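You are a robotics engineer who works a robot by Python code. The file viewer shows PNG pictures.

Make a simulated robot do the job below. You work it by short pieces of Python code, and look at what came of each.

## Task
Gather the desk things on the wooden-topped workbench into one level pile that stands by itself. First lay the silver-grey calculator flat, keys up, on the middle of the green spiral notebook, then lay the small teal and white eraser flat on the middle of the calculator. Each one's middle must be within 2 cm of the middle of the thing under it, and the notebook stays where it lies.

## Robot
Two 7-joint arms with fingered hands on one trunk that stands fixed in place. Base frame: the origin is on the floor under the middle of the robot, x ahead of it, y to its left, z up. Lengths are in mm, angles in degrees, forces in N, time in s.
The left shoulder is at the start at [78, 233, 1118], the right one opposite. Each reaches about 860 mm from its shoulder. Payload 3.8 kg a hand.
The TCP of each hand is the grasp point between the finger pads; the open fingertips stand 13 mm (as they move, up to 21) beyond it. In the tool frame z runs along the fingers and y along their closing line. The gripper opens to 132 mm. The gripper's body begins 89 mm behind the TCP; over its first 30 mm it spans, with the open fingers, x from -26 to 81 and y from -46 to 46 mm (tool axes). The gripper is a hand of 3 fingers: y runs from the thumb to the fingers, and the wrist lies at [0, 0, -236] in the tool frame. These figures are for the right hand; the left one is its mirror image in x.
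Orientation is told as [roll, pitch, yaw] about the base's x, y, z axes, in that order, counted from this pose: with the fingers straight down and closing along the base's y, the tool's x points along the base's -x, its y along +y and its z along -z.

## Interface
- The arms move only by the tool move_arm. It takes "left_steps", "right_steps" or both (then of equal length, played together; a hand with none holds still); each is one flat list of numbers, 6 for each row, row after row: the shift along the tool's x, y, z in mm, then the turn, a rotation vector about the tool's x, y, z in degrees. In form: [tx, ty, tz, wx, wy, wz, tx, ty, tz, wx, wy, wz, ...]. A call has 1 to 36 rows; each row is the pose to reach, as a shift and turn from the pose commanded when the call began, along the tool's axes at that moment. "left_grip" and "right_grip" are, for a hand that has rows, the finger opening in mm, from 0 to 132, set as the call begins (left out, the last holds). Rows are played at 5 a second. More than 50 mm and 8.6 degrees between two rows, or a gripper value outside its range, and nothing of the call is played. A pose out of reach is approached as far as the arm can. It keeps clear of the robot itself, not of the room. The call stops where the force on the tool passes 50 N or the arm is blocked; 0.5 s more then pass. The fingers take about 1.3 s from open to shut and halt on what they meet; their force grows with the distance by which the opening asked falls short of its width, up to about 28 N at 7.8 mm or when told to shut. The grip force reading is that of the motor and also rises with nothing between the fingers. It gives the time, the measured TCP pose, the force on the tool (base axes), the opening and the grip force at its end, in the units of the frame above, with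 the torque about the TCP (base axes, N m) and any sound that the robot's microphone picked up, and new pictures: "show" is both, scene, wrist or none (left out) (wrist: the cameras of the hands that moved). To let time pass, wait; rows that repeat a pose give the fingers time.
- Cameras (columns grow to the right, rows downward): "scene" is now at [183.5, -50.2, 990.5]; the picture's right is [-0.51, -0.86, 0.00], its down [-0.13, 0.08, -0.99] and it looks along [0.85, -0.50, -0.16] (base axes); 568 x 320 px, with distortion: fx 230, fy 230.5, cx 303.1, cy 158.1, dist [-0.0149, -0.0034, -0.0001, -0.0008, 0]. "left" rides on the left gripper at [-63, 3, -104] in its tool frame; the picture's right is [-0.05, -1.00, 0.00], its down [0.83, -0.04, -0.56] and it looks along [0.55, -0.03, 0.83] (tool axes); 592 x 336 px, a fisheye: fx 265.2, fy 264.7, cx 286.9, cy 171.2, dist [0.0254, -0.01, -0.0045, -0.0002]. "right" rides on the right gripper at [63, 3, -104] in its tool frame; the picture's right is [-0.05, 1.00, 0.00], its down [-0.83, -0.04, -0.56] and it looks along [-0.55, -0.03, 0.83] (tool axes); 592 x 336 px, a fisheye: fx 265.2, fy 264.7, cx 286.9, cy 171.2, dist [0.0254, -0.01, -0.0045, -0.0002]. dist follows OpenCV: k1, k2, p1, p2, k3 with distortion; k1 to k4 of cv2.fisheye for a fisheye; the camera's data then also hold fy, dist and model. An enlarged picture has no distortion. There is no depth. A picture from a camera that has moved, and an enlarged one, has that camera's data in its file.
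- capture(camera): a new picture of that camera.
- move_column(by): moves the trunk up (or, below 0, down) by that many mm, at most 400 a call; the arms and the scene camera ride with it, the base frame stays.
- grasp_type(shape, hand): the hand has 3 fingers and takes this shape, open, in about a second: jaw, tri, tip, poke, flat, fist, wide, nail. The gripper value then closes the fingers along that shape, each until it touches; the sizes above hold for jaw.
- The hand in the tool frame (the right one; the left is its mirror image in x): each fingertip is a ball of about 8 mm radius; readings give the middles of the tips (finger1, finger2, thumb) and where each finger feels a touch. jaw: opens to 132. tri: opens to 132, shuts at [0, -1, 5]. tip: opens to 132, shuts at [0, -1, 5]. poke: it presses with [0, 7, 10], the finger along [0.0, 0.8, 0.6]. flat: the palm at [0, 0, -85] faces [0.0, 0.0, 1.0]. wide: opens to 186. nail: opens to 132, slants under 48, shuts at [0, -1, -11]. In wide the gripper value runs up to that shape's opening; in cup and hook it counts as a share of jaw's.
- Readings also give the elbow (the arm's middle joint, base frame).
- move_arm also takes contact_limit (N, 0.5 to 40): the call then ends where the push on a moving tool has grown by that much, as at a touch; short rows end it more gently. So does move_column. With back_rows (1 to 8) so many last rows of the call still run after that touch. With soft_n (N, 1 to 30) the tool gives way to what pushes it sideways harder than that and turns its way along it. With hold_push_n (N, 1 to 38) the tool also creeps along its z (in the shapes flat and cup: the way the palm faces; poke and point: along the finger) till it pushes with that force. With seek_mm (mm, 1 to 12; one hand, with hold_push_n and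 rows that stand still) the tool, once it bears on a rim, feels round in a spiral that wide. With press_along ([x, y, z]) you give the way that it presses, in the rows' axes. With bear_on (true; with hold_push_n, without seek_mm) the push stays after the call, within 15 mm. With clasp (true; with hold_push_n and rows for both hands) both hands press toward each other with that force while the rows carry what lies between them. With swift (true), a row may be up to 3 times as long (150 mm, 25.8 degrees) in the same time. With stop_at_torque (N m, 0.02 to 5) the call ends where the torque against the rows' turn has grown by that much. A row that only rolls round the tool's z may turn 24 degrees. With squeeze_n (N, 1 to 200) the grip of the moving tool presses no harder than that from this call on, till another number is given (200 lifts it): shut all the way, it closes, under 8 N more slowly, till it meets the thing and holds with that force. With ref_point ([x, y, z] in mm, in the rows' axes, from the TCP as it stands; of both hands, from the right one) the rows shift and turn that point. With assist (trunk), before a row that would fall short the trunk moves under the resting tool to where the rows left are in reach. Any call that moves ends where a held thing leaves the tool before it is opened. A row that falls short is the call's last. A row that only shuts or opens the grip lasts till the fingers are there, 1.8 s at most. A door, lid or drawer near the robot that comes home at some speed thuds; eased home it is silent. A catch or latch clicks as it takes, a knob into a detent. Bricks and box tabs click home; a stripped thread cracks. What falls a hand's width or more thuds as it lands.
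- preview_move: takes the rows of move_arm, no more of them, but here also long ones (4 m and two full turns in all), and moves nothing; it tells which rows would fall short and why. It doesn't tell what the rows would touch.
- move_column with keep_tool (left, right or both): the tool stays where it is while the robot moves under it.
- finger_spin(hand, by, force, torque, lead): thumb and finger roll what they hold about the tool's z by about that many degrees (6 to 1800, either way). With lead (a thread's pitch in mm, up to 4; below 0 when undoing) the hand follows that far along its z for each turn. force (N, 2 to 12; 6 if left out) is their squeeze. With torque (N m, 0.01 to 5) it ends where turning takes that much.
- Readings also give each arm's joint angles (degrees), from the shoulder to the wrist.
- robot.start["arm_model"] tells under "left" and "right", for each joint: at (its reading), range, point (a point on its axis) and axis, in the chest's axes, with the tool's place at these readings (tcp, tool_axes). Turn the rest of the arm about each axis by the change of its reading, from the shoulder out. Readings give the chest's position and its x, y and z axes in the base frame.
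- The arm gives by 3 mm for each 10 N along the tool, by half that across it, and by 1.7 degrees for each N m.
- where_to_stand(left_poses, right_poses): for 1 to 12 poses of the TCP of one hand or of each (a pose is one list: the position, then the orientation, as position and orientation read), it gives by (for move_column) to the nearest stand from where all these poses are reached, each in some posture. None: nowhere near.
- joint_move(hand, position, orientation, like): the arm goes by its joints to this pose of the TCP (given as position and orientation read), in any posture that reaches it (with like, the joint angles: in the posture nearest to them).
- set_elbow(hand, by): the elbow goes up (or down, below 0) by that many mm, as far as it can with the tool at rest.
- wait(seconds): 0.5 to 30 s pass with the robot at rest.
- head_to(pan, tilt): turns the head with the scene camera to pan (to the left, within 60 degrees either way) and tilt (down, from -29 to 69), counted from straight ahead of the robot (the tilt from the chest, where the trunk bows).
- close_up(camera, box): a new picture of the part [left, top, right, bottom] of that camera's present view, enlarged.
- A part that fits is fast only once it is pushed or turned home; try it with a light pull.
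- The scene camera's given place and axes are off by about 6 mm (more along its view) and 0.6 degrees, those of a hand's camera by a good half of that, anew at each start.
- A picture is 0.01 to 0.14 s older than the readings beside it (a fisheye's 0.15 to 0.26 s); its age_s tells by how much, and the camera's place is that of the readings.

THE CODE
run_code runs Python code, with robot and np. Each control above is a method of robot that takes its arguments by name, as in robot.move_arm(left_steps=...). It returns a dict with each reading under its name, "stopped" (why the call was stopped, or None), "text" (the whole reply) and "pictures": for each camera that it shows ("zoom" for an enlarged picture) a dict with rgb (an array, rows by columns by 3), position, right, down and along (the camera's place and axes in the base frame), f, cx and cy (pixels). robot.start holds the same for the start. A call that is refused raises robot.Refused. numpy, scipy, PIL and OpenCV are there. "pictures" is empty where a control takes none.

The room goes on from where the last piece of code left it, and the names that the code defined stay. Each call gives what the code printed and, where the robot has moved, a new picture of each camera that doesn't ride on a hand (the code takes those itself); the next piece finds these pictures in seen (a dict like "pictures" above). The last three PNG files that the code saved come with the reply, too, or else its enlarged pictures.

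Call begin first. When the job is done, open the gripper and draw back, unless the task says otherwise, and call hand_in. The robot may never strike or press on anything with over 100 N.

Request:
begin()

```text
The code runs in /workdir/runs/start0.
t: 0.0
left_position: [433.4, -67.8, 1061.4]
left_orientation: [0.0, 0.0, 0.0]
left_ft_force: [-0.3, -0.6, 0.0]
left_wrist_torque: [-0.02, 0.01, 0.01]
left_width: 131.8
left_gripper_force: 0.0
left_shape: jaw
left_fingertips: [[-11.8, 73.9, 5.3], [12.2, 74.6, 4.7], [0.2, -74.4, 4.3]]
left_joint angles: [135.8, 32.9, -74.2, 84.2, -66.6, 97.2, -6.6]
left_elbow: [370.6, 221.9, 1251.6]
right_position: [357.9, -407.4, 1126.8]
right_orientation: [0.0, -0.1, -0.1]
right_ft_force: [-0.6, -0.7, -0.2]
right_wrist_torque: [0.01, 0.02, -0.02]
right_width: 132.0
right_gripper_force: 0.0
right_shape: jaw
right_fingertips: [[12.2, 74.2, 4.9], [-11.6, 73.8, 4.9], [0.7, -75.4, 3.7]]
right_joint angles: [28.9, 113.5, 28.8, 102.7, -58.5, 114.2, 122.9]
right_elbow: [121.2, -530.3, 1227.5]
trunk travel left (down, up): [-400.0, 82.0]
chest position: [33.5, 0.4, 1100.4]
chest axes: [[0.9148, 0.0, -0.4039], [0.0, 1.0, 0.0], [0.4039, 0.0, 0.9148]]
head pan, tilt: [-30.6, 9.0]
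at 0 s; pictures: scene
```

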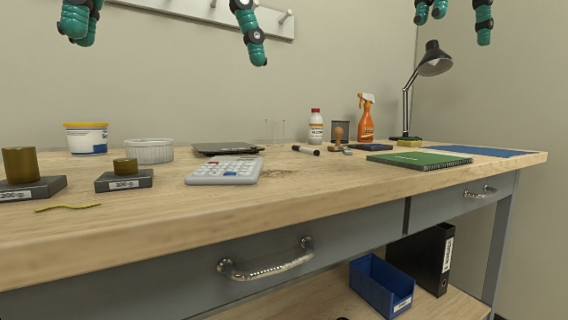

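```python
from PIL import Image
import json
print({k:v for k,v in robot.start.items() if k not in('pictures','text')})
def save(p,name,scale=1):
    im=Image.fromarray(np.asarray(p['rgb']).astype(np.uint8))
    if scale!=1: im=im.resize((int(im.width*scale),int(im.height*scale)),Image.LANCZOS)
    im.save(name)
L=robot.capture(camera='left');R=robot.capture(camera='right')
print(L['text']);print({k:v for k,v in L['pictures']['left'].items() if k!='rgb'})
save(L['pictures']['left'],'l.png',2);save(R['pictures']['right'],'r.png',2)
z=robot.close_up(camera='scene',box=[270,90,550,200]);save(z['pictures']['zoom'],'z.png')
```

```text
{'stopped': None, 't': 0.0, 'left_position': [433.4, -67.8, 1061.4], 'left_orientation': [0.0, 0.0, 0.0], 'left_ft_force': [-0.3, -0.6, 0.0], 'left_wrist_torque': [-0.02, 0.01, 0.01], 'left_width': 131.8, 'left_gripper_force': 0.0, 'left_shape': 'jaw', 'left_fingertips': [[-11.8, 73.9, 5.3], [12.2, 74.6, 4.7], [0.2, -74.4, 4.3]], 'left_joint angles': [135.8, 32.9, -74.2, 84.2, -66.6, 97.2, -6.6], 'left_elbow': [370.6, 221.9, 1251.6], 'right_position': [357.9, -407.4, 1126.8], 'right_orientation': [0.0, -0.1, -0.1], 'right_ft_force': [-0.6, -0.7, -0.2], 'right_wrist_torque': [0.01, 0.02, -0.02], 'right_width': 132.0, 'right_gripper_force': 0.0, 'right_shape': 'jaw', 'right_fingertips': [[12.2, 74.2, 4.9], [-11.6, 73.8, 4.9], [0.7, -75.4, 3.7]], 'right_joint angles': [28.9, 113.5, 28.8, 102.7, -58.5, 114.2, 122.9], 'right_elbow': [121.2, -530.3, 1227.5], 'trunk travel left (down, up)': [-400.0, 82.0], 'chest position': [33.5, 0.4, 1100.4], 'chest axes': [[0.9148, 0.0, -0.4039], [0.0, 1.0, 0.0], [0.4039, 0.0, 0.9148]], 'head pan, tilt': [-30.6, 9.0], 'arm_model': {'left': {'at': [135.8, 32.87, -74.17, 84.17, -66.57, 97.18, -6.6], 'range': [[-66.0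, 170.0], [-23.0, 147.0], [-147.0, 147.0], [2.0, 144.0], [-164.0, 164.0], [-115.0, 115.0], [-172.0, 172.0]], 'point': [[20.0, 173.9, 0.0], [34.2, 232.6, 33.5], [99.1, 237.8, 105.0], [250.2, 220.6, 274.3], [275.2, 131.3, 311.1], [286.1, -68.1, 343.6], [308.3, -68.1, 293.3]], 'axis': [[0.0, -0.9553, -0.2955], [-0.7169, -0.206, 0.6661], [-0.6713, -0.0543, -0.7392], [0.7411, -0.0682, -0.6679], [-0.0541, 0.9855, -0.1607], [0.9087, 0.1153, 0.4011], [-0.4038, 0.0001, 0.9148]], 'slides': [False, False, False, False, False, False, False], 'tcp': [381.5, -68.2, 127.4], 'tool_axes': [[-0.9148, -0.0003, -0.4038], [-0.0002, 1.0, -0.0002], [0.4038, -0.0001, -0.9148]]}, 'right': {'at': [28.88, 113.47, 28.8, 102.74, -58.54, 114.22, 122.94], 'range': [[-66.0, 170.0], [-23.0, 147.0], [-147.0, 147.0], [2.0, 144.0], [-164.0, 164.0], [-115.0, 115.0], [-172.0, 172.0]], 'point': [[20.0, -173.9, 0.0], [29.9, -242.2, 2.4], [24.7, -331.3, 39.7], [28.7, -530.3, 150.0], [81.5, -507.8, 231.5], [189.7, -407.6, 370.1], [212.0, -407.6, 319.8]], 'axis': [[0.0, -0.9553, 0.2955], [-0.8757, -0.1427, -0.4614], [-0.0529, -0.9213, 0.3853], [-0.8425, 0.2483, 0.4781], [0.5346, 0.4952, 0.6849], [-0.4966, 0.8398, -0.2195], [0.4044, 0.0, -0.9146]], 'slides': [False, False, False, False, False, False, False], 'tcp': [285.3, -407.6, 153.9], 'tool_axes': [[-0.9146, 0.0009, -0.4044], [0.0008, 1.0, 0.0004], [0.4044, 0.0, -0.9146]]}}}
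taken
{'position': array([ 496.6,  -64.3, 1167.7]), 'right': array([ 5.290e-02, -9.986e-01, -9.000e-04]), 'down': array([-0.8305, -0.0444,  0.5551]), 'along': array([-0.5544, -0.0286, -0.8318]), 'f': 265.2, 'cx': 286.9, 'cy': 171.2, 'fy': 264.7, 'dist': array([ 0.0254, -0.01  , -0.0045, -0.0002]), 'model': 'fisheye', 'age_s': 0.225}
at 0 s; pictures: l.png, r.png, z.png
```

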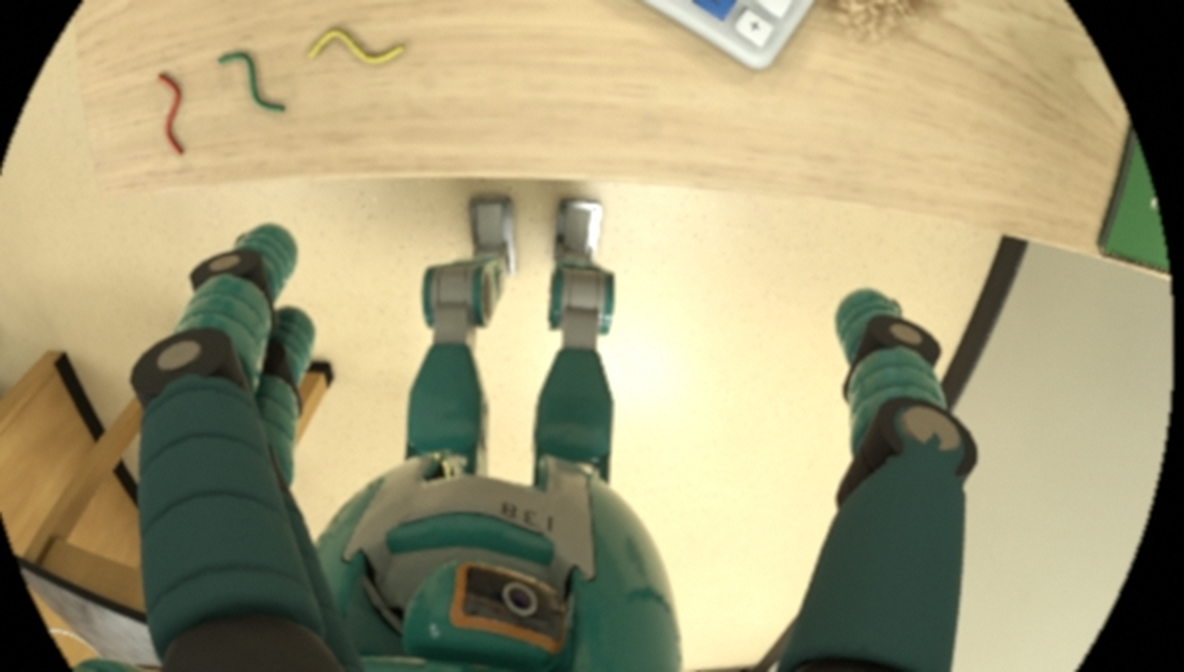

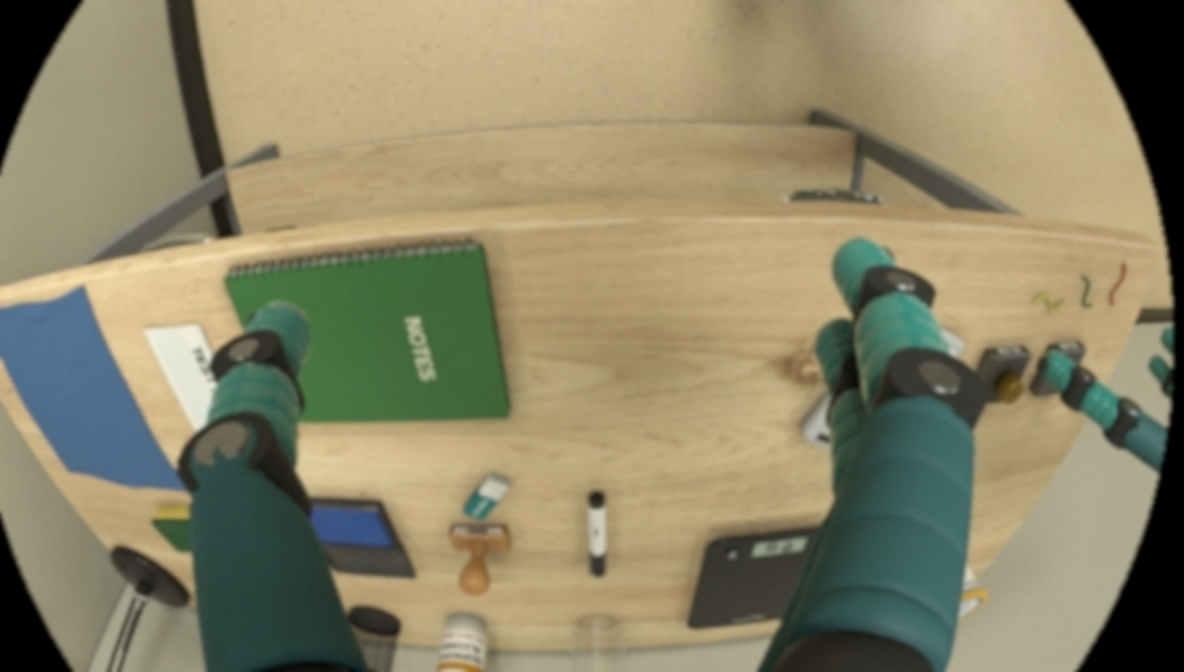

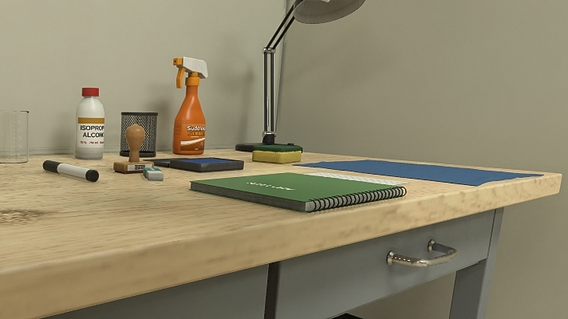

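```python
import cv2
from scipy.spatial.transform import Rotation as Rot
def ray(p,u,v):
    fx=p['f'];fy=p.get('fy',fx);K=np.array([[fx,0,p['cx']],[0,fy,p['cy']],[0,0,1.]])
    d=p.get('dist',None)
    pt=np.array([[[u,v]]],float)
    if d is None: x,y=(u-p['cx'])/fx,(v-p['cy'])/fy
    elif p.get('model')=='fisheye':
        xd,yd=(u-p['cx'])/fx,(v-p['cy'])/fy
        td=np.hypot(xd,yd);t=td
        for _ in range(20):
            t=td/(1+d[0]*t**2+d[1]*t**4+d[2]*t**6+d[3]*t**8)
        s=np.sin(t)/max(td,1e-9)
        r=np.array(p['right'])*xd*s+np.array(p['down'])*yd*s+np.array(p['along'])*np.cos(t)
        return r/np.linalg.norm(r)
    else: x,y=cv2.undistortPoints(pt,K,np.array(d,float))[0,0]
    r=np.array(p['right'])*x+np.array(p['down'])*y+np.array(p['along'])
    return r/np.linalg.norm(r)
def onz(p,u,v,z):
    r=ray(p,u,v);o=np.array(p['position']);return o+r*(z-o[2])/r[2]
def proj(p,X):
    X=np.asarray(X,float)-np.array(p['position'])
    c=np.array([X@p['right'],X@p['down'],X@p['along']])
    fx=p['f'];fy=p.get('fy',fx);d=p.get('dist',None)
    if p.get('model')=='fisheye':
        r=np.hypot(c[0],c[1]);t=np.arctan2(r,c[2]);td=t*(1+d[0]*t**2+d[1]*t**4+d[2]*t**6+d[3]*t**8)
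        return np.array([p['cx']+fx*td*c[0]/max(r,1e-9),p['cy']+fy*td*c[1]/max(r,1e-9)])
    x,y=c[0]/c[2],c[1]/c[2]
    if d is not None:
        r2=x*x+y*y;k=1+d[0]*r2+d[1]*r2*r2+d[4]*r2**3
        x,y=x*k+2*d[2]*x*y+d[3]*(r2+2*x*x),y*k+d[2]*(r2+2*y*y)+2*d[3]*x*y
    return np.array([p['cx']+fx*x,p['cy']+fy*y])
def tri(obs):
    A=np.zeros((3,3));b=np.zeros(3)
    for p,u,v in obs:
        r=ray(p,u,v);M=np.eye(3)-np.outer(r,r);A+=M;b+=M@np.array(p['position'])
    X=np.linalg.solve(A,b)
    return X,[np.round(proj(p,X)-[u,v],1).tolist() for p,u,v in obs]
np.set_printoptions(precision=1,suppress=True)
R0=R['pictures']['right'];L0=L['pictures']['left'];Z0=z['pictures']['zoom'];S0=robot.start['pictures']['scene']
print({k:v for k,v in Z0.items() if k!='rgb'})
print(tri([(R0,509/2,415/2),(Z0,191,183)]))
print(tri([(R0,482/2,245/2),(Z0,306,203)]))
print(tri([(R0,228/2,275/2),(Z0,405,186)]))
print(tri([(R0,597/2,497/2),(Z0,93,175)]))
r=robot.move_column(by=80);print(r['text'])
r=robot.head_to(pan=-25,tilt=20);print(r['text'])
```

```text
{'position': array([183.5, -50.2, 990.5]), 'right': array([-0.5, -0.9,  0. ]), 'down': array([-0.1,  0.1, -1. ]), 'along': array([ 0.8, -0.5, -0.2]), 'f': 454.9, 'cx': 65.4, 'cy': 186.1, 'age_s': 0.043}
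(array([ 583.3, -471.1,  904.5]), [[1.0, 1.4], [2.1, 1.2]])
(array([ 432.9, -471. ,  904.9]), [[1.4, 2.3], [4.1, 1.3]])
(array([ 437.5, -680.5,  904.5]), [[1.4, 2.2], [4.3, 0.6]])
(array([ 693.6, -400.2,  905.4]), [[1.5, 1.8], [2.6, 2.1]])
t: 1.6
left_position: [435.4, -69.9, 1139.7]
left_orientation: [0.0, 0.5, -0.1]
left_ft_force: [0.2, -1.0, 0.2]
left_wrist_torque: [0.01, 0.04, 0.0]
left_width: 131.8
left_gripper_force: 0.1
left_shape: jaw
left_fingertips: [[-11.8, 73.9, 5.3], [12.2, 74.6, 4.7], [0.2, -74.4, 4.3]]
left_joint angles: [116.2, 24.8, -69.8, 71.5, -72.3, 100.5, -15.9]
left_elbow: [328.9, 205.9, 1313.9]
right_position: [358.9, -409.2, 1204.7]
right_orientation: [0.2, 0.2, 0.0]
right_ft_force: [0.4, 0.0, 0.9]
right_wrist_torque: [0.03, 0.01, -0.01]
right_width: 132.0
right_gripper_force: 0.1
right_shape: jaw
right_fingertips: [[12.2, 74.2, 4.9], [-11.6, 73.8, 4.9], [0.7, -75.4, 3.7]]
right_joint angles: [2.1, 140.2, 10.5, 93.2, -40.0, 88.7, 100.7]
right_elbow: [62.8, -445.7, 1426.2]
trunk travel left (down, up): [-480.0, 2.0]
chest position: [-14.1, -0.2, 1181.2]
chest axes: [[0.9909, 0.0002, -0.1348], [-0.0001, 1.0, 0.0005], [0.1348, -0.0005, 0.9909]]
head pan, tilt: [-30.6, 9.0]
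t: 2.7
left_position: [433.8, -68.2, 1142.6]
left_orientation: [-0.1, 0.2, 0.0]
left_ft_force: [0.2, 0.1, -0.3]
left_wrist_torque: [0.04, 0.01, 0.02]
left_width: 131.8
left_gripper_force: 0.1
left_shape: jaw
left_fingertips: [[-11.8, 73.9, 5.3], [12.2, 74.6, 4.7], [0.2, -74.4, 4.3]]
left_joint angles: [116.3, 24.9, -69.8, 71.7, -72.3, 100.5, -15.8]
left_elbow: [325.6, 206.6, 1315.4]
right_position: [357.0, -408.4, 1205.4]
right_orientation: [-0.1, 0.0, -0.1]
right_ft_force: [0.8, -0.8, 0.1]
right_wrist_torque: [-0.01, 0.0, 0.01]
right_width: 132.0
right_gripper_force: 0.1
right_shape: jaw
right_fingertips: [[12.2, 74.2, 4.9], [-11.6, 73.8, 4.9], [0.7, -75.4, 3.7]]
right_joint angles: [2.1, 140.3, 10.5, 93.3, -40.2, 88.7, 100.8]
right_elbow: [59.1, -442.6, 1426.9]
trunk travel left (down, up): [-480.0, 2.0]
chest position: [-16.4, 0.2, 1182.2]
chest axes: [[0.9913, 0.0, -0.132], [0.0, 1.0, 0.0], [0.132, 0.0, 0.9913]]
head pan, tilt: [-25.1, 20.1]
at 3 s; pictures: scene
```

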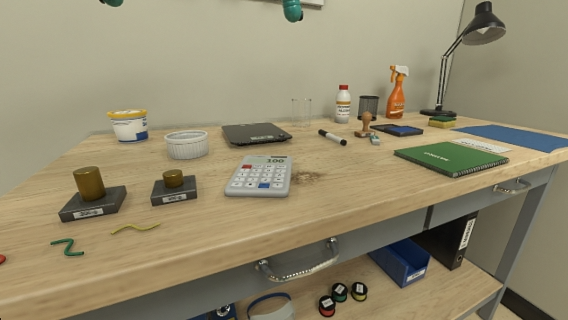

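```python
S1=seen['scene'];print({k:v for k,v in S1.items() if k!='rgb'})
Z1=robot.close_up(camera='scene',box=[200,135,320,205])['pictures']['zoom'];save(Z1,'z1.png',2)
Z2=robot.close_up(camera='scene',box=[345,100,525,195])['pictures']['zoom'];save(Z2,'z2.png',2)
R1=robot.capture(camera='right')['pictures']['right'];save(R1,'r.png',2)
```

```text
{'position': array([ 197.4,  -41.8, 1079.5]), 'right': array([-0.4, -0.9,  0. ]), 'down': array([-0.3,  0.1, -0.9]), 'along': array([ 0.9, -0.4, -0.3]), 'f': 230.0, 'cx': 303.1, 'cy': 158.1, 'fy': 230.5, 'dist': array([-0., -0., -0., -0.,  0.]), 'model': 'radial', 'age_s': 0.034}
at 3 s; pictures: z1.png, z2.png, r.png
```

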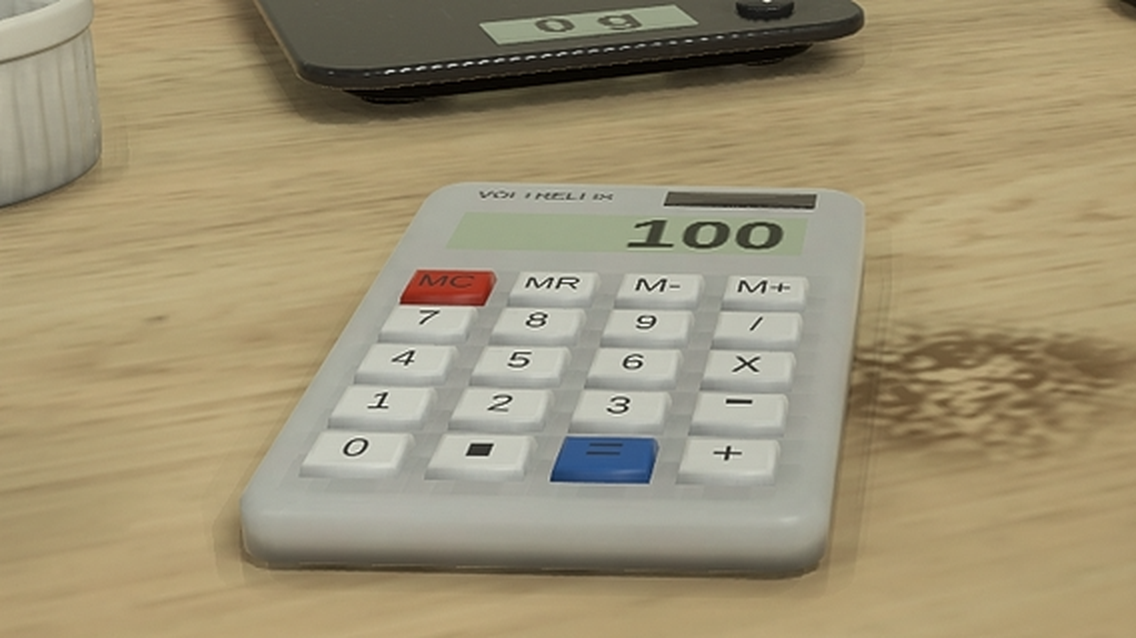

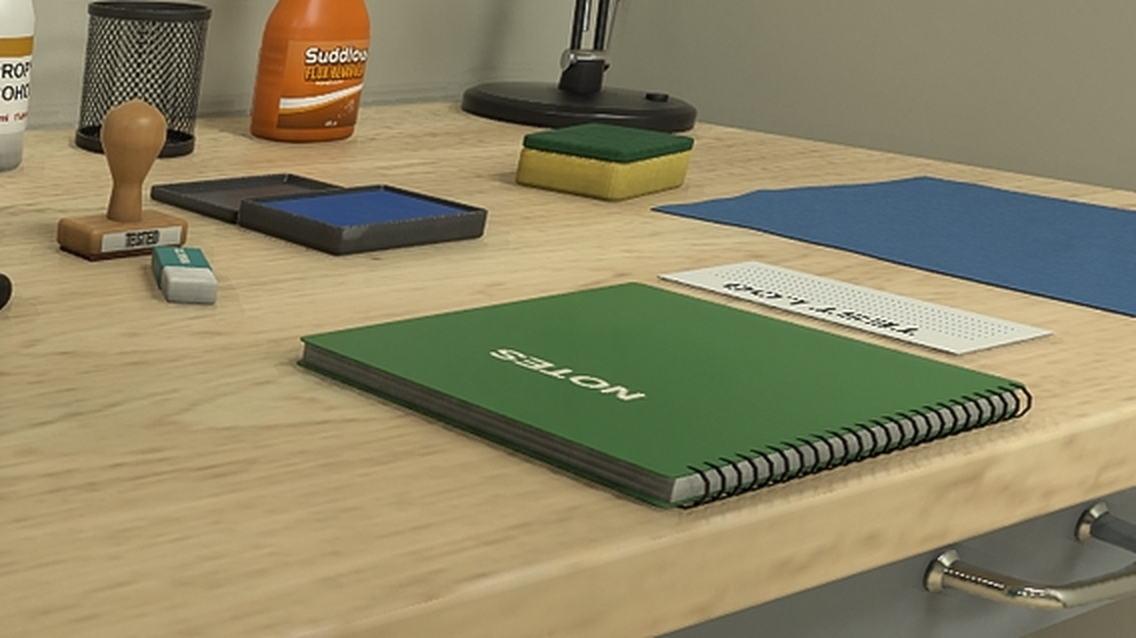

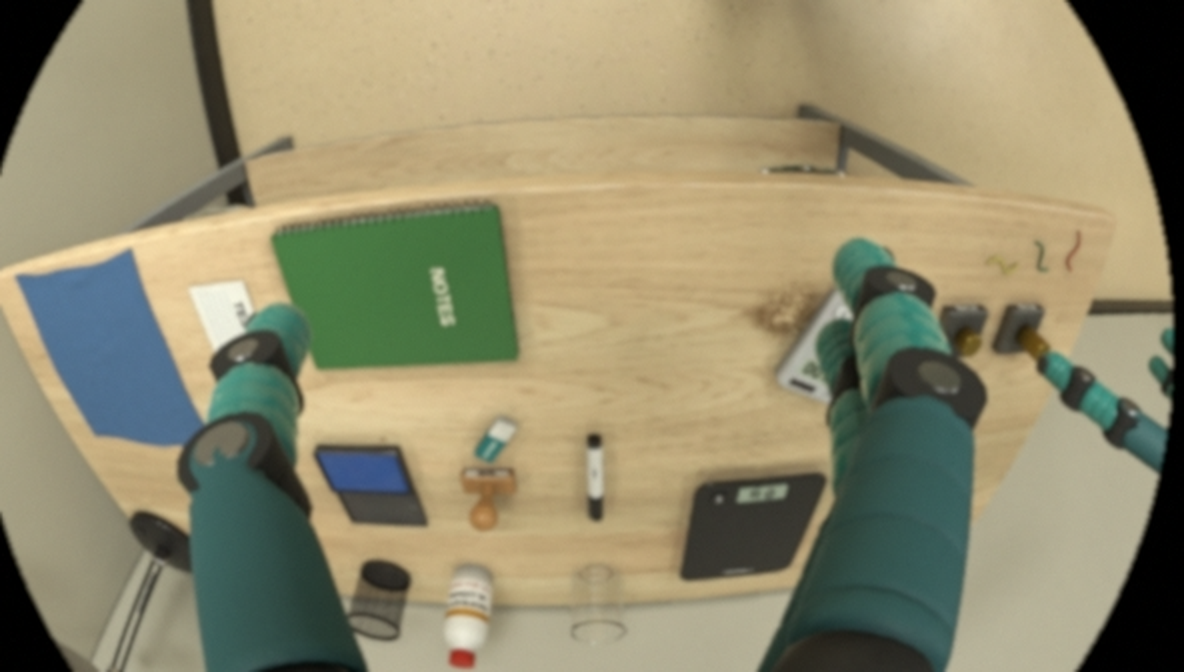

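```python
print(Z1['rgb'].shape,Z2['rgb'].shape)
print('nb')
print(tri([(R0,509/2,415/2),(Z0,191,183),(R1,517/2,358/2),(Z2,302/2,339/2)]))
print(tri([(R0,482/2,245/2),(Z0,306,203),(R1,497/2,207/2),(Z2,672/2,478/2)]))
print(tri([(R0,228/2,275/2),(Z0,405,186),(R1,273/2,238/2),(Z2,1024/2,383/2)]))
print(tri([(R1,317/2,367/2),(Z2,635/2,282/2)]))
for zz in (905,910):
    print(zz,[onz(Z1,u/2,v/2,zz) for u,v in [(238,510),(835,520),(868,190),(432,180)]])
print(tri([(R1,778/2,383/2),(Z1,866/2,195/2)]))
print(tri([(L0,762/2,68/2),(Z1,830/2,522/2)]))
print('eraser',tri([(R1,496/2,440/2),(R0,487/2,496/2),(Z2,185/2,265/2)]))
```

```text
(319, 568, 3) (319, 568, 3)
nb
(array([ 583.3, -470.8,  903.7]), [[1.3, 1.1], [1.8, 1.9], [0.9, 1.8], [4.5, 1.2]])
(array([ 433.4, -470.9,  903.9]), [[1.7, 2.3], [3.5, 2.3], [1.0, 2.0], [7.9, 1.2]])
(array([ 439.1, -683.1,  902.1]), [[1.3, 2.5], [3.5, 2.2], [1.1, 1.1], [7.5, -1.4]])
(array([ 590.1, -686. ,  898.2]), [[1.2, 2.0], [5.5, 2.3]])
905 [array([545.5, -65.2, 905. ]), array([ 498. , -158.2,  905. ]), array([ 653.3, -229.3,  905. ]), array([ 707. , -132.3,  905. ])]
910 [array([535.5, -64.5, 910. ]), array([ 489.3, -154.9,  910. ]), array([ 640.2, -223.9,  910. ]), array([ 692.4, -129.7,  910. ])]
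(array([ 617.4, -215.6,  915.8]), [[0.7, 0.8], [3.2, 3.1]])
(array([ 487.7, -153.9,  910.9]), [[-0.5, -0.2], [1.4, -0.7]])
eraser (array([ 691.5, -507.8,  900.7]), [[0.4, 0.9], [0.9, 1.1], [4.0, 3.4]])
at 3 s; pictures: none, as the robot has not moved
```

```python
RREF=np.diag([-1.,1,-1])
def Rof(o): return Rot.from_euler('xyz',o,degrees=True).as_matrix()@RREF
st={}
def upd(r):
    st.update({k:v for k,v in r.items() if k not in('pictures','text')});return r
upd(r)
def brief(r,h='right'):
    print('t',r['t'],'stop',r['stopped'],'pos',r[h+'_position'],'ori',r[h+'_orientation'],'F',r[h+'_ft_force'],'T',r[h+'_wrist_torque'],'w',r[h+'_width'],'gf',r[h+'_gripper_force'])
    known=('t:','left_','right_','trunk','chest','head')
    for l in r['text'].split('\n'):
        if not l.startswith(known) or 'touch' in l: print('   ',l)
def rows_to(h,pos,ori=None,step=30,astep=6,n=None):
    p0=np.array(st[h+'_position']);R0_=Rof(st[h+'_orientation'])
    R1_=R0_ if ori is None else Rof(ori)
    d=R0_.T@(np.array(pos,float)-p0);w=Rot.from_matrix(R0_.T@R1_).as_rotvec(degrees=True)
    if n is None: n=int(max(1,np.ceil(np.linalg.norm(d)/step),np.ceil(np.linalg.norm(w)/astep)))
    return [float(x) for i in range(1,n+1) for x in np.r_[d,w]*i/n]
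def go(h,pos,ori=None,step=30,astep=6,grip=None,hold=0,**kw):
    rows=rows_to(h,pos,ori,step,astep);rows+=rows[-6:]*hold
    a={h+'_steps':rows}
    if grip is not None:a[h+'_grip']=grip
    r=upd(robot.move_arm(**a,**kw));brief(r,h);return r
def pv(h,pos,ori=None):
    print(robot.preview_move(**{h+'_steps':rows_to(h,pos,ori)})['text'])
pv('left',[380,280,1150],[0,0,0])
print(robot.where_to_stand(right_poses=[[585,-140,905,0,0,-26],[585,-140,1000,0,0,-26],[510,-577,915,0,0,-90],[510,-577,915,0,0,-26],[690,-507,900,0,0,-30]])['text'])
for pose in [[585,-140,905,0,0,-26],[510,-577,915,0,0,-90],[510,-577,915,0,0,-26],[690,-507,900,0,0,-30]]:
    print(pose,robot.where_to_stand(right_poses=[pose])['text'])
```

```text
every row is in reach
left fingertips at the last pose, as now bent (base frame): [[392.0, 354.0, 1146.0], [368.0, 354.0, 1146.0], [380.0, 205.0, 1147.0]]
by: None
[585, -140, 905, 0, 0, -26] by: -100.0
[510, -577, 915, 0, 0, -90] by: -100.0
[510, -577, 915, 0, 0, -26] by: -100.0
[690, -507, 900, 0, 0, -30] by: None
at 3 s; pictures: scene
```

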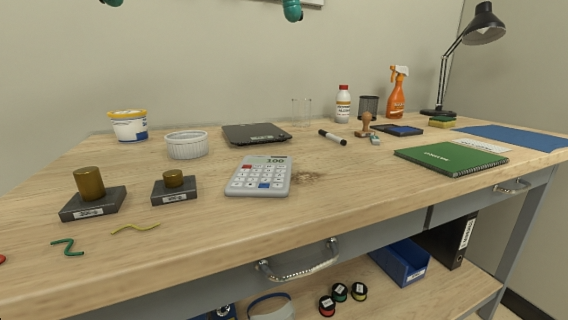

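```python
r=go('left',[380,280,1150],[0,0,0],step=35)
for pose in [[690,-507,900,0,-10,-30],[690,-507,900,0,-15,-30],[690,-507,900,0,-20,-30],[690,-507,900,0,-30,-30],[690,-507,950,0,-20,-30],[670,-500,900,0,0,-30]]:
    print(pose,robot.where_to_stand(right_poses=[pose])['text'])
print(Rof([0,-20,-30]))
pv('right',[480,-130,1100],[0,0,-26])
```

```text
t 5.3 stop None pos [378.6, 278.5, 1152.0] ori [0.1, -0.3, 0.0] F [-0.6, -0.5, -0.7] T [0.01, -0.03, 0.0] w 131.8 gf 0.0
    left joints allow a turn about the tool's z of: [140.0, -210.0]
[690, -507, 900, 0, -10, -30] by: None
[690, -507, 900, 0, -15, -30] by: None
[690, -507, 900, 0, -20, -30] by: None
[690, -507, 900, 0, -30, -30] by: -100.0
[690, -507, 950, 0, -20, -30] by: None
[670, -500, 900, 0, 0, -30] by: None
[[-0.8  0.5  0.3]
 [ 0.5  0.9 -0.2]
 [-0.3  0.  -0.9]]
right hand would fall short: row 7, 8, 9, 10, 11 (row 7: joint 2 at its end (1 is at the shoulder); short by 4.0 mm and 0.0 degrees; another posture of the arm reaches the last pose; with assist the robot looks for a place from which the rows are in reach)
right fingertips at the last pose, as now bent (base frame): [[501.0, -57.0, 1096.0], [523.0, -68.0, 1096.0], [447.0, -196.0, 1097.0]]
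at 5 s; pictures: scene
```

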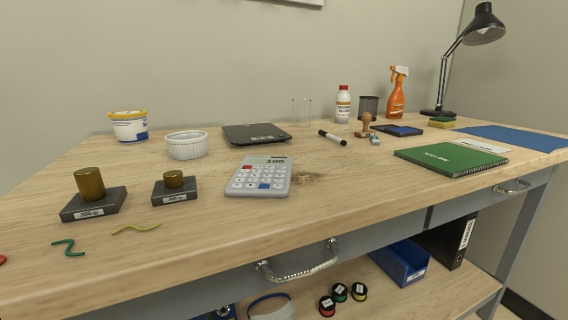

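```python
r=upd(robot.move_column(by=-100));print(r['text'])
for pose in [[585,-140,905,0,0,-26],[690,-507,900,0,-10,-30],[690,-507,900,0,-15,-30],[690,-507,900,0,-20,-30],[690,-507,900,0,-25,-30],[690,-507,900,0,-30,-30],[690,-507,950,0,-20,-30],[670,-500,900,0,0,-30]]:
    print(pose,robot.where_to_stand(right_poses=[pose])['text'])
pv('right',[480,-130,1050],[0,0,-26])
```

```text
t: 7.0
left_position: [379.8, 280.5, 1052.6]
left_orientation: [0.1, -0.5, -0.1]
left_ft_force: [0.3, -0.1, 0.4]
left_wrist_torque: [-0.01, -0.02, 0.0]
left_width: 131.8
left_gripper_force: 0.2
left_shape: jaw
left_fingertips: [[-11.8, 73.9, 5.3], [12.2, 74.6, 4.7], [0.2, -74.4, 4.3]]
left_joint angles: [99.0, 88.2, -31.7, 120.4, -62.3, 115.0, -24.6]
left_elbow: [246.7, 510.2, 1152.6]
right_position: [356.4, -407.8, 1107.7]
right_orientation: [0.2, 0.0, -0.1]
right_ft_force: [-0.2, -0.3, -0.3]
right_wrist_torque: [0.02, 0.02, 0.02]
right_width: 132.0
right_gripper_force: 0.1
right_shape: jaw
right_fingertips: [[12.2, 74.2, 4.9], [-11.6, 73.8, 4.9], [0.7, -75.4, 3.7]]
right_joint angles: [47.5, 145.7, -14.9, 104.3, -37.4, 89.3, 99.9]
right_elbow: [63.7, -440.3, 1323.2]
trunk travel left (down, up): [-380.0, 102.0]
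chest position: [39.1, 0.7, 1079.1]
chest axes: [[0.8975, -0.0001, -0.441], [0.0001, 1.0, -0.0001], [0.441, 0.0, 0.8975]]
head pan, tilt: [-25.1, 20.1]
[585, -140, 905, 0, 0, -26] by: 0.0
[690, -507, 900, 0, -10, -30] by: None
[690, -507, 900, 0, -15, -30] by: None
[690, -507, 900, 0, -20, -30] by: None
[690, -507, 900, 0, -25, -30] by: 0.0
[690, -507, 900, 0, -30, -30] by: 0.0
[690, -507, 950, 0, -20, -30] by: None
[670, -500, 900, 0, 0, -30] by: None
right hand would fall short: row 10, 11 (row 10: joint 2 at its end (1 is at the shoulder); short by 24.0 mm and 2.0 degrees; another posture of the arm reaches the last pose; with assist the robot looks for a place from which the rows are in reach)
right fingertips at the last pose, as now bent (base frame): [[502.0, -58.0, 1043.0], [523.0, -69.0, 1043.0], [447.0, -197.0, 1044.0]]
at 7 s; pictures: scene
```

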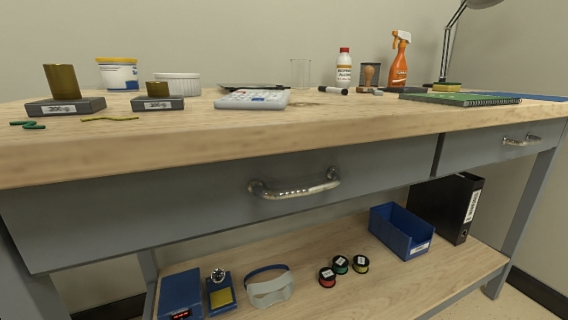

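```python
r=upd(robot.set_elbow(hand='right',by=-120));brief(r);print(r['right_joint angles'],r['right_elbow'],r['chest position'])
pv('right',[480,-130,1050],[0,0,-26])
```

```text
t 8.6 stop None pos [356.0, -406.9, 1107.2] ori [0.3, 0.0, -0.1] F [-0.8, -0.2, -0.7] T [0.01, -0.02, 0.0] w 132.0 gf 0.1
[56.9, 114.6, 3.7, 104.9, -57.0, 114.3, 123.1] [120.8, -529.8, 1205.1] [40.3, 1.1, 1079.5]
right hand would fall short: row 10, 11 (row 10: joint 2 at its end (1 is at the shoulder); short by 24.0 mm and 2.0 degrees; another posture of the arm reaches the last pose; with assist the robot looks for a place from which the rows are in reach)
right fingertips at the last pose, as now bent (base frame): [[502.0, -59.0, 1042.0], [524.0, -70.0, 1042.0], [448.0, -198.0, 1044.0]]
at 9 s; pictures: scene
```

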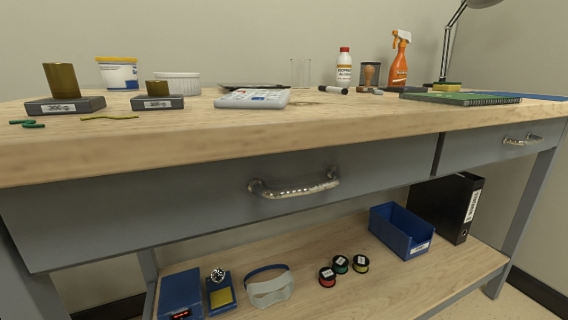

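```python
from scipy.optimize import least_squares
AM=robot.start['arm_model']['right']
at=np.array(AM['at']);rng=np.array(AM['range']);PT=np.array(AM['point']);AX=np.array(AM['axis']);AX/=np.linalg.norm(AX,axis=1)[:,None]
TA=np.array(AM['tool_axes']).T
def fk(q,cp=None,ca=None):
    cp=np.array(st['chest position']) if cp is None else cp
    ca=np.array(st['chest axes']).T if ca is None else ca
    Rm=np.eye(3);t=np.zeros(3);pts=[]
    Rs=Rot.from_rotvec(AX*np.radians(np.array(q)-at)[:,None]).as_matrix()
    for i in range(7):
        pts.append(cp+ca@(Rm@PT[i]+t))
        t=t+Rm@(PT[i]-Rs[i]@PT[i]);Rm=Rm@Rs[i]
    return cp+ca@(Rm@np.array(AM['tcp'])+t),ca@Rm@TA,pts
p,Rm,pts=fk(st['right_joint angles']);print(p,np.round(Rm,2),pts[1],pts[3])
def ik(pos,ori,q0,w=0.0):
    Rt=Rof(ori)
    def f(q):
        p,Rm,_=fk(q);return np.r_[p-pos,Rot.from_matrix(Rt.T@Rm).as_rotvec()*300,w*(q-q0)]
    s=least_squares(f,np.clip(q0,rng[:,0]+1.1,rng[:,1]-1.1),bounds=(rng[:,0]+1,rng[:,1]-1),max_nfev=60)
    return s.x,np.linalg.norm(s.fun[:6])
rs=np.random.RandomState(0)
for pose in [[585,-140,905,0,0,-26],[480,-130,1050,0,0,-26],[510,-577,915,0,0,-26],[510,-577,915,0,0,-90],[690,-507,900,0,-25,-30]]:
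    print(pose);out=[]
    for k in range(14):
        q,e=ik(np.array(pose[:3],float),pose[3:],rs.uniform(rng[:,0],rng[:,1]))
        if e<1: out.append((np.min(np.minimum(q-rng[:,0],rng[:,1]-q)),q,fk(q)[2][3]))
    for o in sorted(out,key=lambda o:-o[0])[:7]:print('  ',round(o[0]),o[1],o[2])
```

```text
[ 357.1 -406.5 1107.4] [[-1.  0.  0.]
 [ 0.  1.  0.]
 [-0.  0. -1.]] [  77.5 -239.1 1071. ] [ 121.6 -529.9 1206.2]
[585, -140, 905, 0, 0, -26]
   23 [114.3  53.8 -74.4  81.2  96.4 -92.4 -11. ] [ 382.7 -359.6 1125.5]
   4 [118.4  54.6 -81.4  81.3 -79.5  88.6 168.4] [ 380.5 -358.2 1143.5]
   2 [136.2 -20.7 111.3  81.1 -94.4 -93.1 -96.1] [ 317.7   -7.4 1122.8]
   1 [ 114.   -21.6   73.8   81.2  -72.7 -113.3  -93.7] [ 330.7  -27.3 1032. ]
   1 [ 113.3  -21.4   72.7   81.2  -71.9 -113.9  -93.5] [ 331.2  -28.6 1029.4]
   1 [  95.9   42.7  -39.4   80.5   72.5 -114.   -13.2] [ 389.2 -335.7 1028.6]
[480, -130, 1050, 0, 0, -26]
   1 [ 169.   -21.5  128.7   97.9 -116.3  -95.5 -100. ] [ 225.7   21.6 1244.9]
   1 [168.3 -22.  127.7  98.   64.2  96.2  79.7] [ 226.9   22.8 1241.7]
   1 [169.  -21.5 128.8  97.9  63.7  95.5  80.1] [ 225.6   21.6 1245. ]
   1 [169.  -21.5 128.8  97.9  63.7  95.5  80.1] [ 225.6   21.6 1245. ]
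[510, -577, 915, 0, 0, -26]
   29 [115.9  96.3 -96.7  67.4 -72.   85.7 110.3] [ 216.8 -519.7 1164.4]
   16 [-39.7 131.   41.5  55.9 -51.4  78.5 102.4] [ 228.4 -485.1 1192.5]
   13 [ 71.3  88.8 -29.7  66.1 -93.3 102.1 112.4] [ 221.1 -529.3 1090.8]
   12 [142.2  45.  134.9  66.6  44.1  69.8  53.4] [ 359.8 -332.1 1234.3]
   11 [-31.2 136.3  21.3  56.4 142.2 -73.7 -82.5] [ 238.8 -467.  1212.2]
   10 [143.2  46.  136.6  66.5  41.5  68.8  54.6] [ 356.2 -335.8 1238.6]
   8 [  66.9   84.6  -18.2   65.8   79.4 -106.9  -68.2] [ 226.8 -526.8 1069.9]
[510, -577, 915, 0, 0, -90]
   25 [ 134.1   94.5 -122.3   66.9  115.   -80.6   -7.7] [ 220.7 -510.7 1187.5]
   23 [122.2  33.4 105.4  67.3  81.2  91.7 106. ] [ 400.1 -299.2 1138. ]
   20 [119.   32.6 100.9  67.4  86.2  95.4 105.6] [ 402.1 -299.7 1121.7]
   19 [118.2  32.5  99.9  67.4 -92.7 -96.2 -74.5] [ 402.4 -300.1 1118. ]
   9 [109.6  31.8  88.2  67.4 100.6 105.8 106.2] [ 401.8 -308.7 1075.9]
   8 [-29.3 138.9  14.2  56.5 148.3 -72.  -21.1] [ 244.2 -458.  1219.2]
   6 [-38.6 131.4  39.3  55.9 -50.1  78.  166. ] [ 229.2 -483.6 1194.6]
[690, -507, 900, 0, -25, -30]
   40 [112.1  77.4 -91.3  61.4 -90.6  64.2 132. ] [ 305.7 -466.3 1139.5]
   38 [ 121.9   20.5  109.4   61.3  -85.4  -66.3 -117.7] [ 409.5 -229.6 1117.1]
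   27 [ 81.8  64.6 -24.4  60.3  51.3 -87.8 -56.6] [ 316.3 -457.3 1031.3]
   27 [ 81.3  63.8 -22.5  60.3  49.8 -88.5 -57.2] [ 317.3 -455.4 1027.9]
   26 [100.9  20.5  70.5  61.3 131.   88.6  71.8] [ 402.5 -258.4 1016.5]
   22 [ 129.7   74.  -125.1   61.   -71.8   52.7  129.8] [ 313.2 -443.7 1184.8]
   8 [ 89.2  28.1  46.2  60.8 156.4  97.8  84.4] [ 383.1 -309.5  976.1]
at 9 s; pictures: none, as the robot has not moved
```

```python
r=upd(robot.move_column(by=80));brief(r);print(r['right_joint angles'],r['right_elbow'],r['chest position'])
q0=np.array(st['right_joint angles'])
for tgt in ([450,-330,1100],[430,-400,1130],[450,-250,1080]):
    q,e=ik(np.array(tgt,float),[0,0,-26],np.array([115,80,-90,85,100,-90,-40.]),w=0.002)
    print(tgt,q,e)
    for s in np.linspace(0,1,9):
        p,Rm,pts=fk(q0+(q-q0)*s);print('   ',p,pts[3],pts[5])
```

```text
t 10.1 stop None pos [358.8, -407.1, 1185.1] ori [-0.1, 0.3, -0.1] F [0.3, -0.6, 0.7] T [0.0, 0.0, 0.0] w 132.0 gf 0.0
[16.0, 136.9, 5.8, 97.7, -42.9, 90.9, 104.3] [64.1, -461.9, 1395.5] [2.7, 0.4, 1164.2]
[450, -330, 1100] [118.   86.6 -88.5 100.5 112.  -94.6 -25.6] 3.254570337501561e-05
    [ 357.9 -406.8 1184.3] [  65.8 -459.9 1395.7] [ 359.  -406.6 1420.7]
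    [ 425.3 -343.3 1223.1] [  45.3 -489.  1368.4] [ 339.3 -456.4 1412. ]
    [ 489.9 -332.2 1311. ] [  40.  -513.3 1336.4] [ 333.2 -490.5 1390.4]
    [ 544.2 -384.  1379.4] [  49.9 -531.  1305.3] [ 342.1 -505.7 1363.5]
    [ 592.1 -454.2 1375.3] [  72.7 -540.6 1280.3] [ 363.1 -500.5 1339. ]
    [ 625.8 -483.5 1299.3] [ 104.5 -541.3 1265.7] [ 390.7 -476.1 1322.7]
    [ 620.4 -450.1 1195.8] [ 140.3 -533.  1264.1] [ 418.1 -435.9 1317.3]
    [ 557.3 -383.  1117.9] [ 174.3 -516.2 1276.4] [ 439.1 -385.1 1322.6]
    [ 450. -330. 1100.] [ 201.3 -492.2 1301.5] [ 450.1 -330.  1336.4]
[430, -400, 1130] [ 119.4   94.5  -87.6   96.7  111.6 -100.9  -35.8] 2.5863662094244857e-05
    [ 357.9 -406.8 1184.3] [  65.8 -459.9 1395.7] [ 359.  -406.6 1420.7]
    [ 429.3 -345.4 1231. ] [  43.3 -485.5 1372.5] [ 337.1 -454.7 1419.2]
    [ 493.4 -342.  1329. ] [  34.1 -507.9 1344.6] [ 326.4 -490.9 1405.2]
    [ 540.3 -408.5 1407.2] [  38.2 -525.4 1316.6] [ 329.  -512.2 1385. ]
    [ 575.3 -499.7 1408.8] [  54.1 -536.8 1293. ] [ 343.7 -517.  1365. ]
    [ 597.6 -551.6 1332.8] [  78.7 -541.3 1277.7] [ 366.5 -505.5 1350.8]
    [ 588.7 -532.9 1226.3] [ 108.  -538.5 1273.2] [ 392.  -479.5 1346. ]
    [ 530.4 -465.8 1146.7] [ 137.1 -528.8 1280.6] [ 414.6 -442.8 1351.5]
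    [ 430. -400. 1130.] [ 161.4 -513.  1299.5] [ 430.1 -400.  1366.4]
[450, -250, 1080] [114.4  77.7 -83.2 104.8 111.1 -92.  -12.6] 0.0007320260285177461
    [ 357.9 -406.8 1184.3] [  65.8 -459.9 1395.7] [ 359.  -406.6 1420.7]
    [ 423.1 -338.5 1217.6] [  47.8 -492.4 1364. ] [ 341.5 -455.6 1406.1]
    [ 486.9 -318.1 1300.1] [  46.8 -518.5 1327.7] [ 339.6 -485.4 1378.8]
    [ 545.  -355.1 1363.5] [  62.6 -535.9 1293. ] [ 353.4 -492.7 1347.7]
    [ 600.8 -404.2 1356.9] [  92.4 -543.1 1265.9] [ 378.6 -476.5 1321.3]
    [ 641.3 -409.7 1281.7] [ 131.4 -539.1 1250.9] [ 407.8 -438.6 1304.8]
    [ 635.3 -358.2 1180.2] [ 173.8 -524.1 1250.7] [ 433.2 -383.7 1300.1]
    [ 564.7 -288.5 1101.7] [ 213.1 -498.8 1266. ] [ 448.2 -318.3 1305.3]
    [ 450. -250. 1080.] [ 243.3 -465.  1295.2] [ 450.1 -250.  1316.4]
at 10 s; pictures: scene
```

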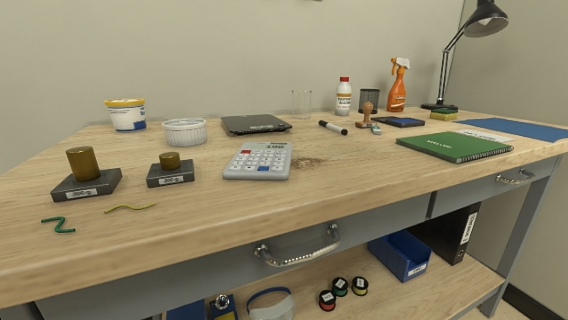

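```python
try:
    r=upd(robot.joint_move(hand='right',position=[450,-330,1100],orientation=[0,0,-26],like=[118,86.6,-88.5,100.5,112,-94.6,-25.6]));brief(r);print(r['right_joint angles'],r['right_elbow'],r['chest position'])
    R2=robot.capture(camera='right')['pictures']['right'];save(R2,'r.png',2)
except robot.Refused as e: print('refused',e)
```

```text
t 15.7 stop None pos [450.5, -329.4, 1101.2] ori [0.0, 0.3, -26.2] F [0.4, -0.1, -0.2] T [-0.01, 0.03, 0.0] w 132.1 gf 0.1
[112.7, 85.9, -82.5, 99.9, 110.8, -96.2, -24.9] [201.0, -493.4, 1293.9] [0.6, 0.0, 1165.0]
at 16 s; pictures: scene, r.png
```

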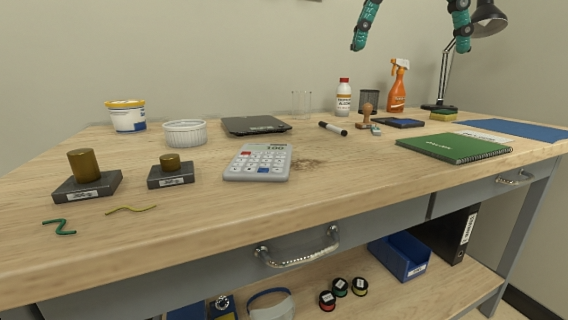

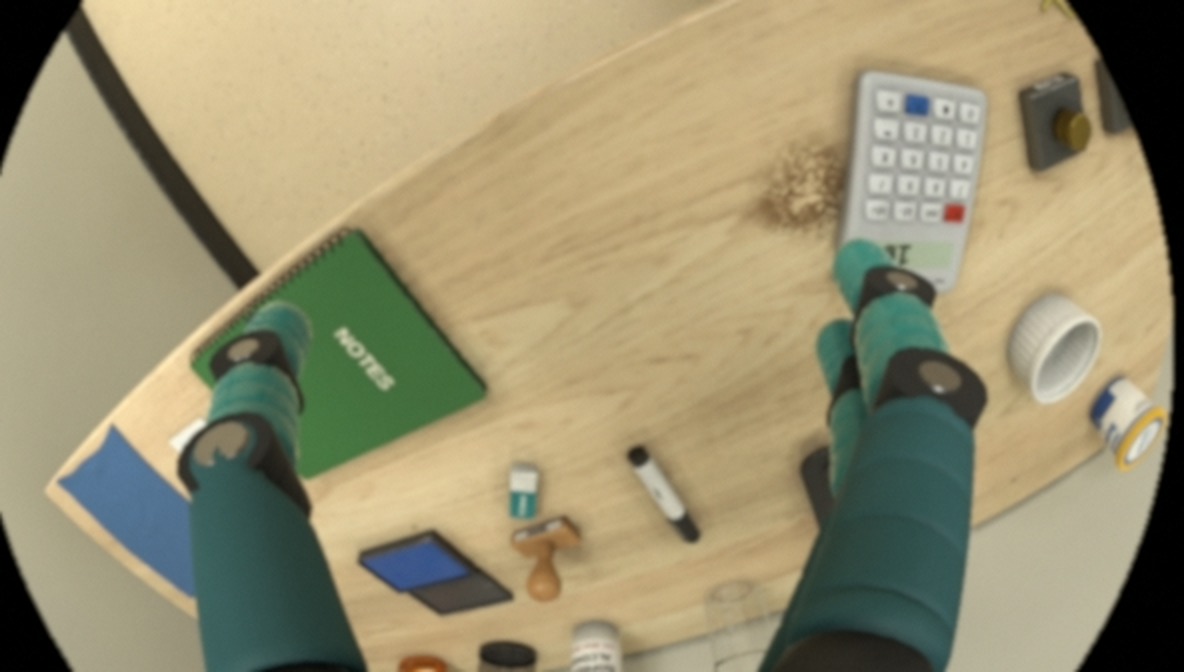

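```python
def cap(name=None,cam='right'):
    robot.wait(seconds=0.5)
    p=robot.capture(camera=cam)['pictures'][cam]
    if name: save(p,name,2)
    return p
def ortho(p,x0,x1,y0,y1,z,s=4,name=None,grid=20):
    # image up = +x, image left = +y
    xs=x1-np.arange(int((x1-x0)*s))/s;ys=y1-np.arange(int((y1-y0)*s))/s
    X=np.stack(list(np.meshgrid(xs,ys,indexing='ij'))+[np.full((len(xs),len(ys)),z)],-1)-np.array(p['position'])
    c0,c1,c2=X@p['right'],X@p['down'],X@p['along']
    fx=p['f'];fy=p.get('fy',fx);d=p.get('dist',None)
    if p.get('model')=='fisheye':
        r=np.hypot(c0,c1);t=np.arctan2(r,c2);td=t*(1+d[0]*t**2+d[1]*t**4+d[2]*t**6+d[3]*t**8)
        u=p['cx']+fx*td*c0/r;v=p['cy']+fy*td*c1/r
    else:
        x,y=c0/c2,c1/c2
        if d is not None:
            r2=x*x+y*y;k=1+d[0]*r2+d[1]*r2*r2;x,y=x*k+2*d[2]*x*y+d[3]*(r2+2*x*x),y*k+d[2]*(r2+2*y*y)+2*d[3]*x*y
        u=p['cx']+fx*x;v=p['cy']+fy*y
    im=cv2.remap(np.asarray(p['rgb']).astype(np.uint8),u.astype(np.float32),v.astype(np.float32),cv2.INTER_CUBIC)
    if grid:
        ov=im.copy()
        for gx in range(int(np.ceil(x0/grid)*grid),int(x1),grid):
            cv2.line(ov,(0,int((x1-gx)*s)),(im.shape[1],int((x1-gx)*s)),(255,0,255),1);cv2.putText(im,str(gx),(2,int((x1-gx)*s)-2),0,0.4,(0,0,0),1);cv2.putText(ov,str(gx),(2,int((x1-gx)*s)-2),0,0.4,(0,0,0),1)
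        for gy in range(int(np.ceil(y0/grid)*grid),int(y1),grid):
            cv2.line(ov,(int((y1-gy)*s),0),(int((y1-gy)*s),im.shape[0]),(255,0,255),1);cv2.putText(im,str(gy),(int((y1-gy)*s)+2,12),0,0.4,(0,0,0),1);cv2.putText(ov,str(gy),(int((y1-gy)*s)+2,12),0,0.4,(0,0,0),1)
        im=cv2.addWeighted(im,0.7,ov,0.3,0)
    if name: Image.fromarray(im).save(name)
    return im
r=upd(robot.move_column(by=-50));brief(r)
pv('right',[470,-560,1020],[0,0,0])
r=go('right',[470,-560,1020],[0,0,0]);print(r['right_joint angles'],r['right_elbow'],r['chest position'])
R3=cap('r.png')
ortho(R3,400,760,-730,-430,904,s=3,name='o.png');
```

```text
t 16.9 stop None pos [448.6, -329.6, 1051.7] ori [0.2, 0.1, -26.2] F [0.4, 0.6, -0.9] T [-0.03, 0.01, 0.01] w 132.1 gf 0.1
every row is in reach
right fingertips at the last pose, as now bent (base frame): [[460.0, -487.0, 1014.0], [484.0, -486.0, 1014.0], [472.0, -635.0, 1015.0]]
t 18.9 stop None pos [471.3, -560.7, 1019.0] ori [-0.1, 0.0, 0.0] F [-0.8, -0.2, -0.4] T [0.0, 0.03, 0.04] w 132.1 gf 0.1
    right joints allow a turn about the tool's z of: [260.0, -80.0]
[81.5, 97.2, -45.1, 73.6, 97.0, -103.9, -89.2] [184.3, -532.6, 1178.8] [29.3, -0.0, 1114.7]
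at 19 s; pictures: scene, r.png, o.png
```

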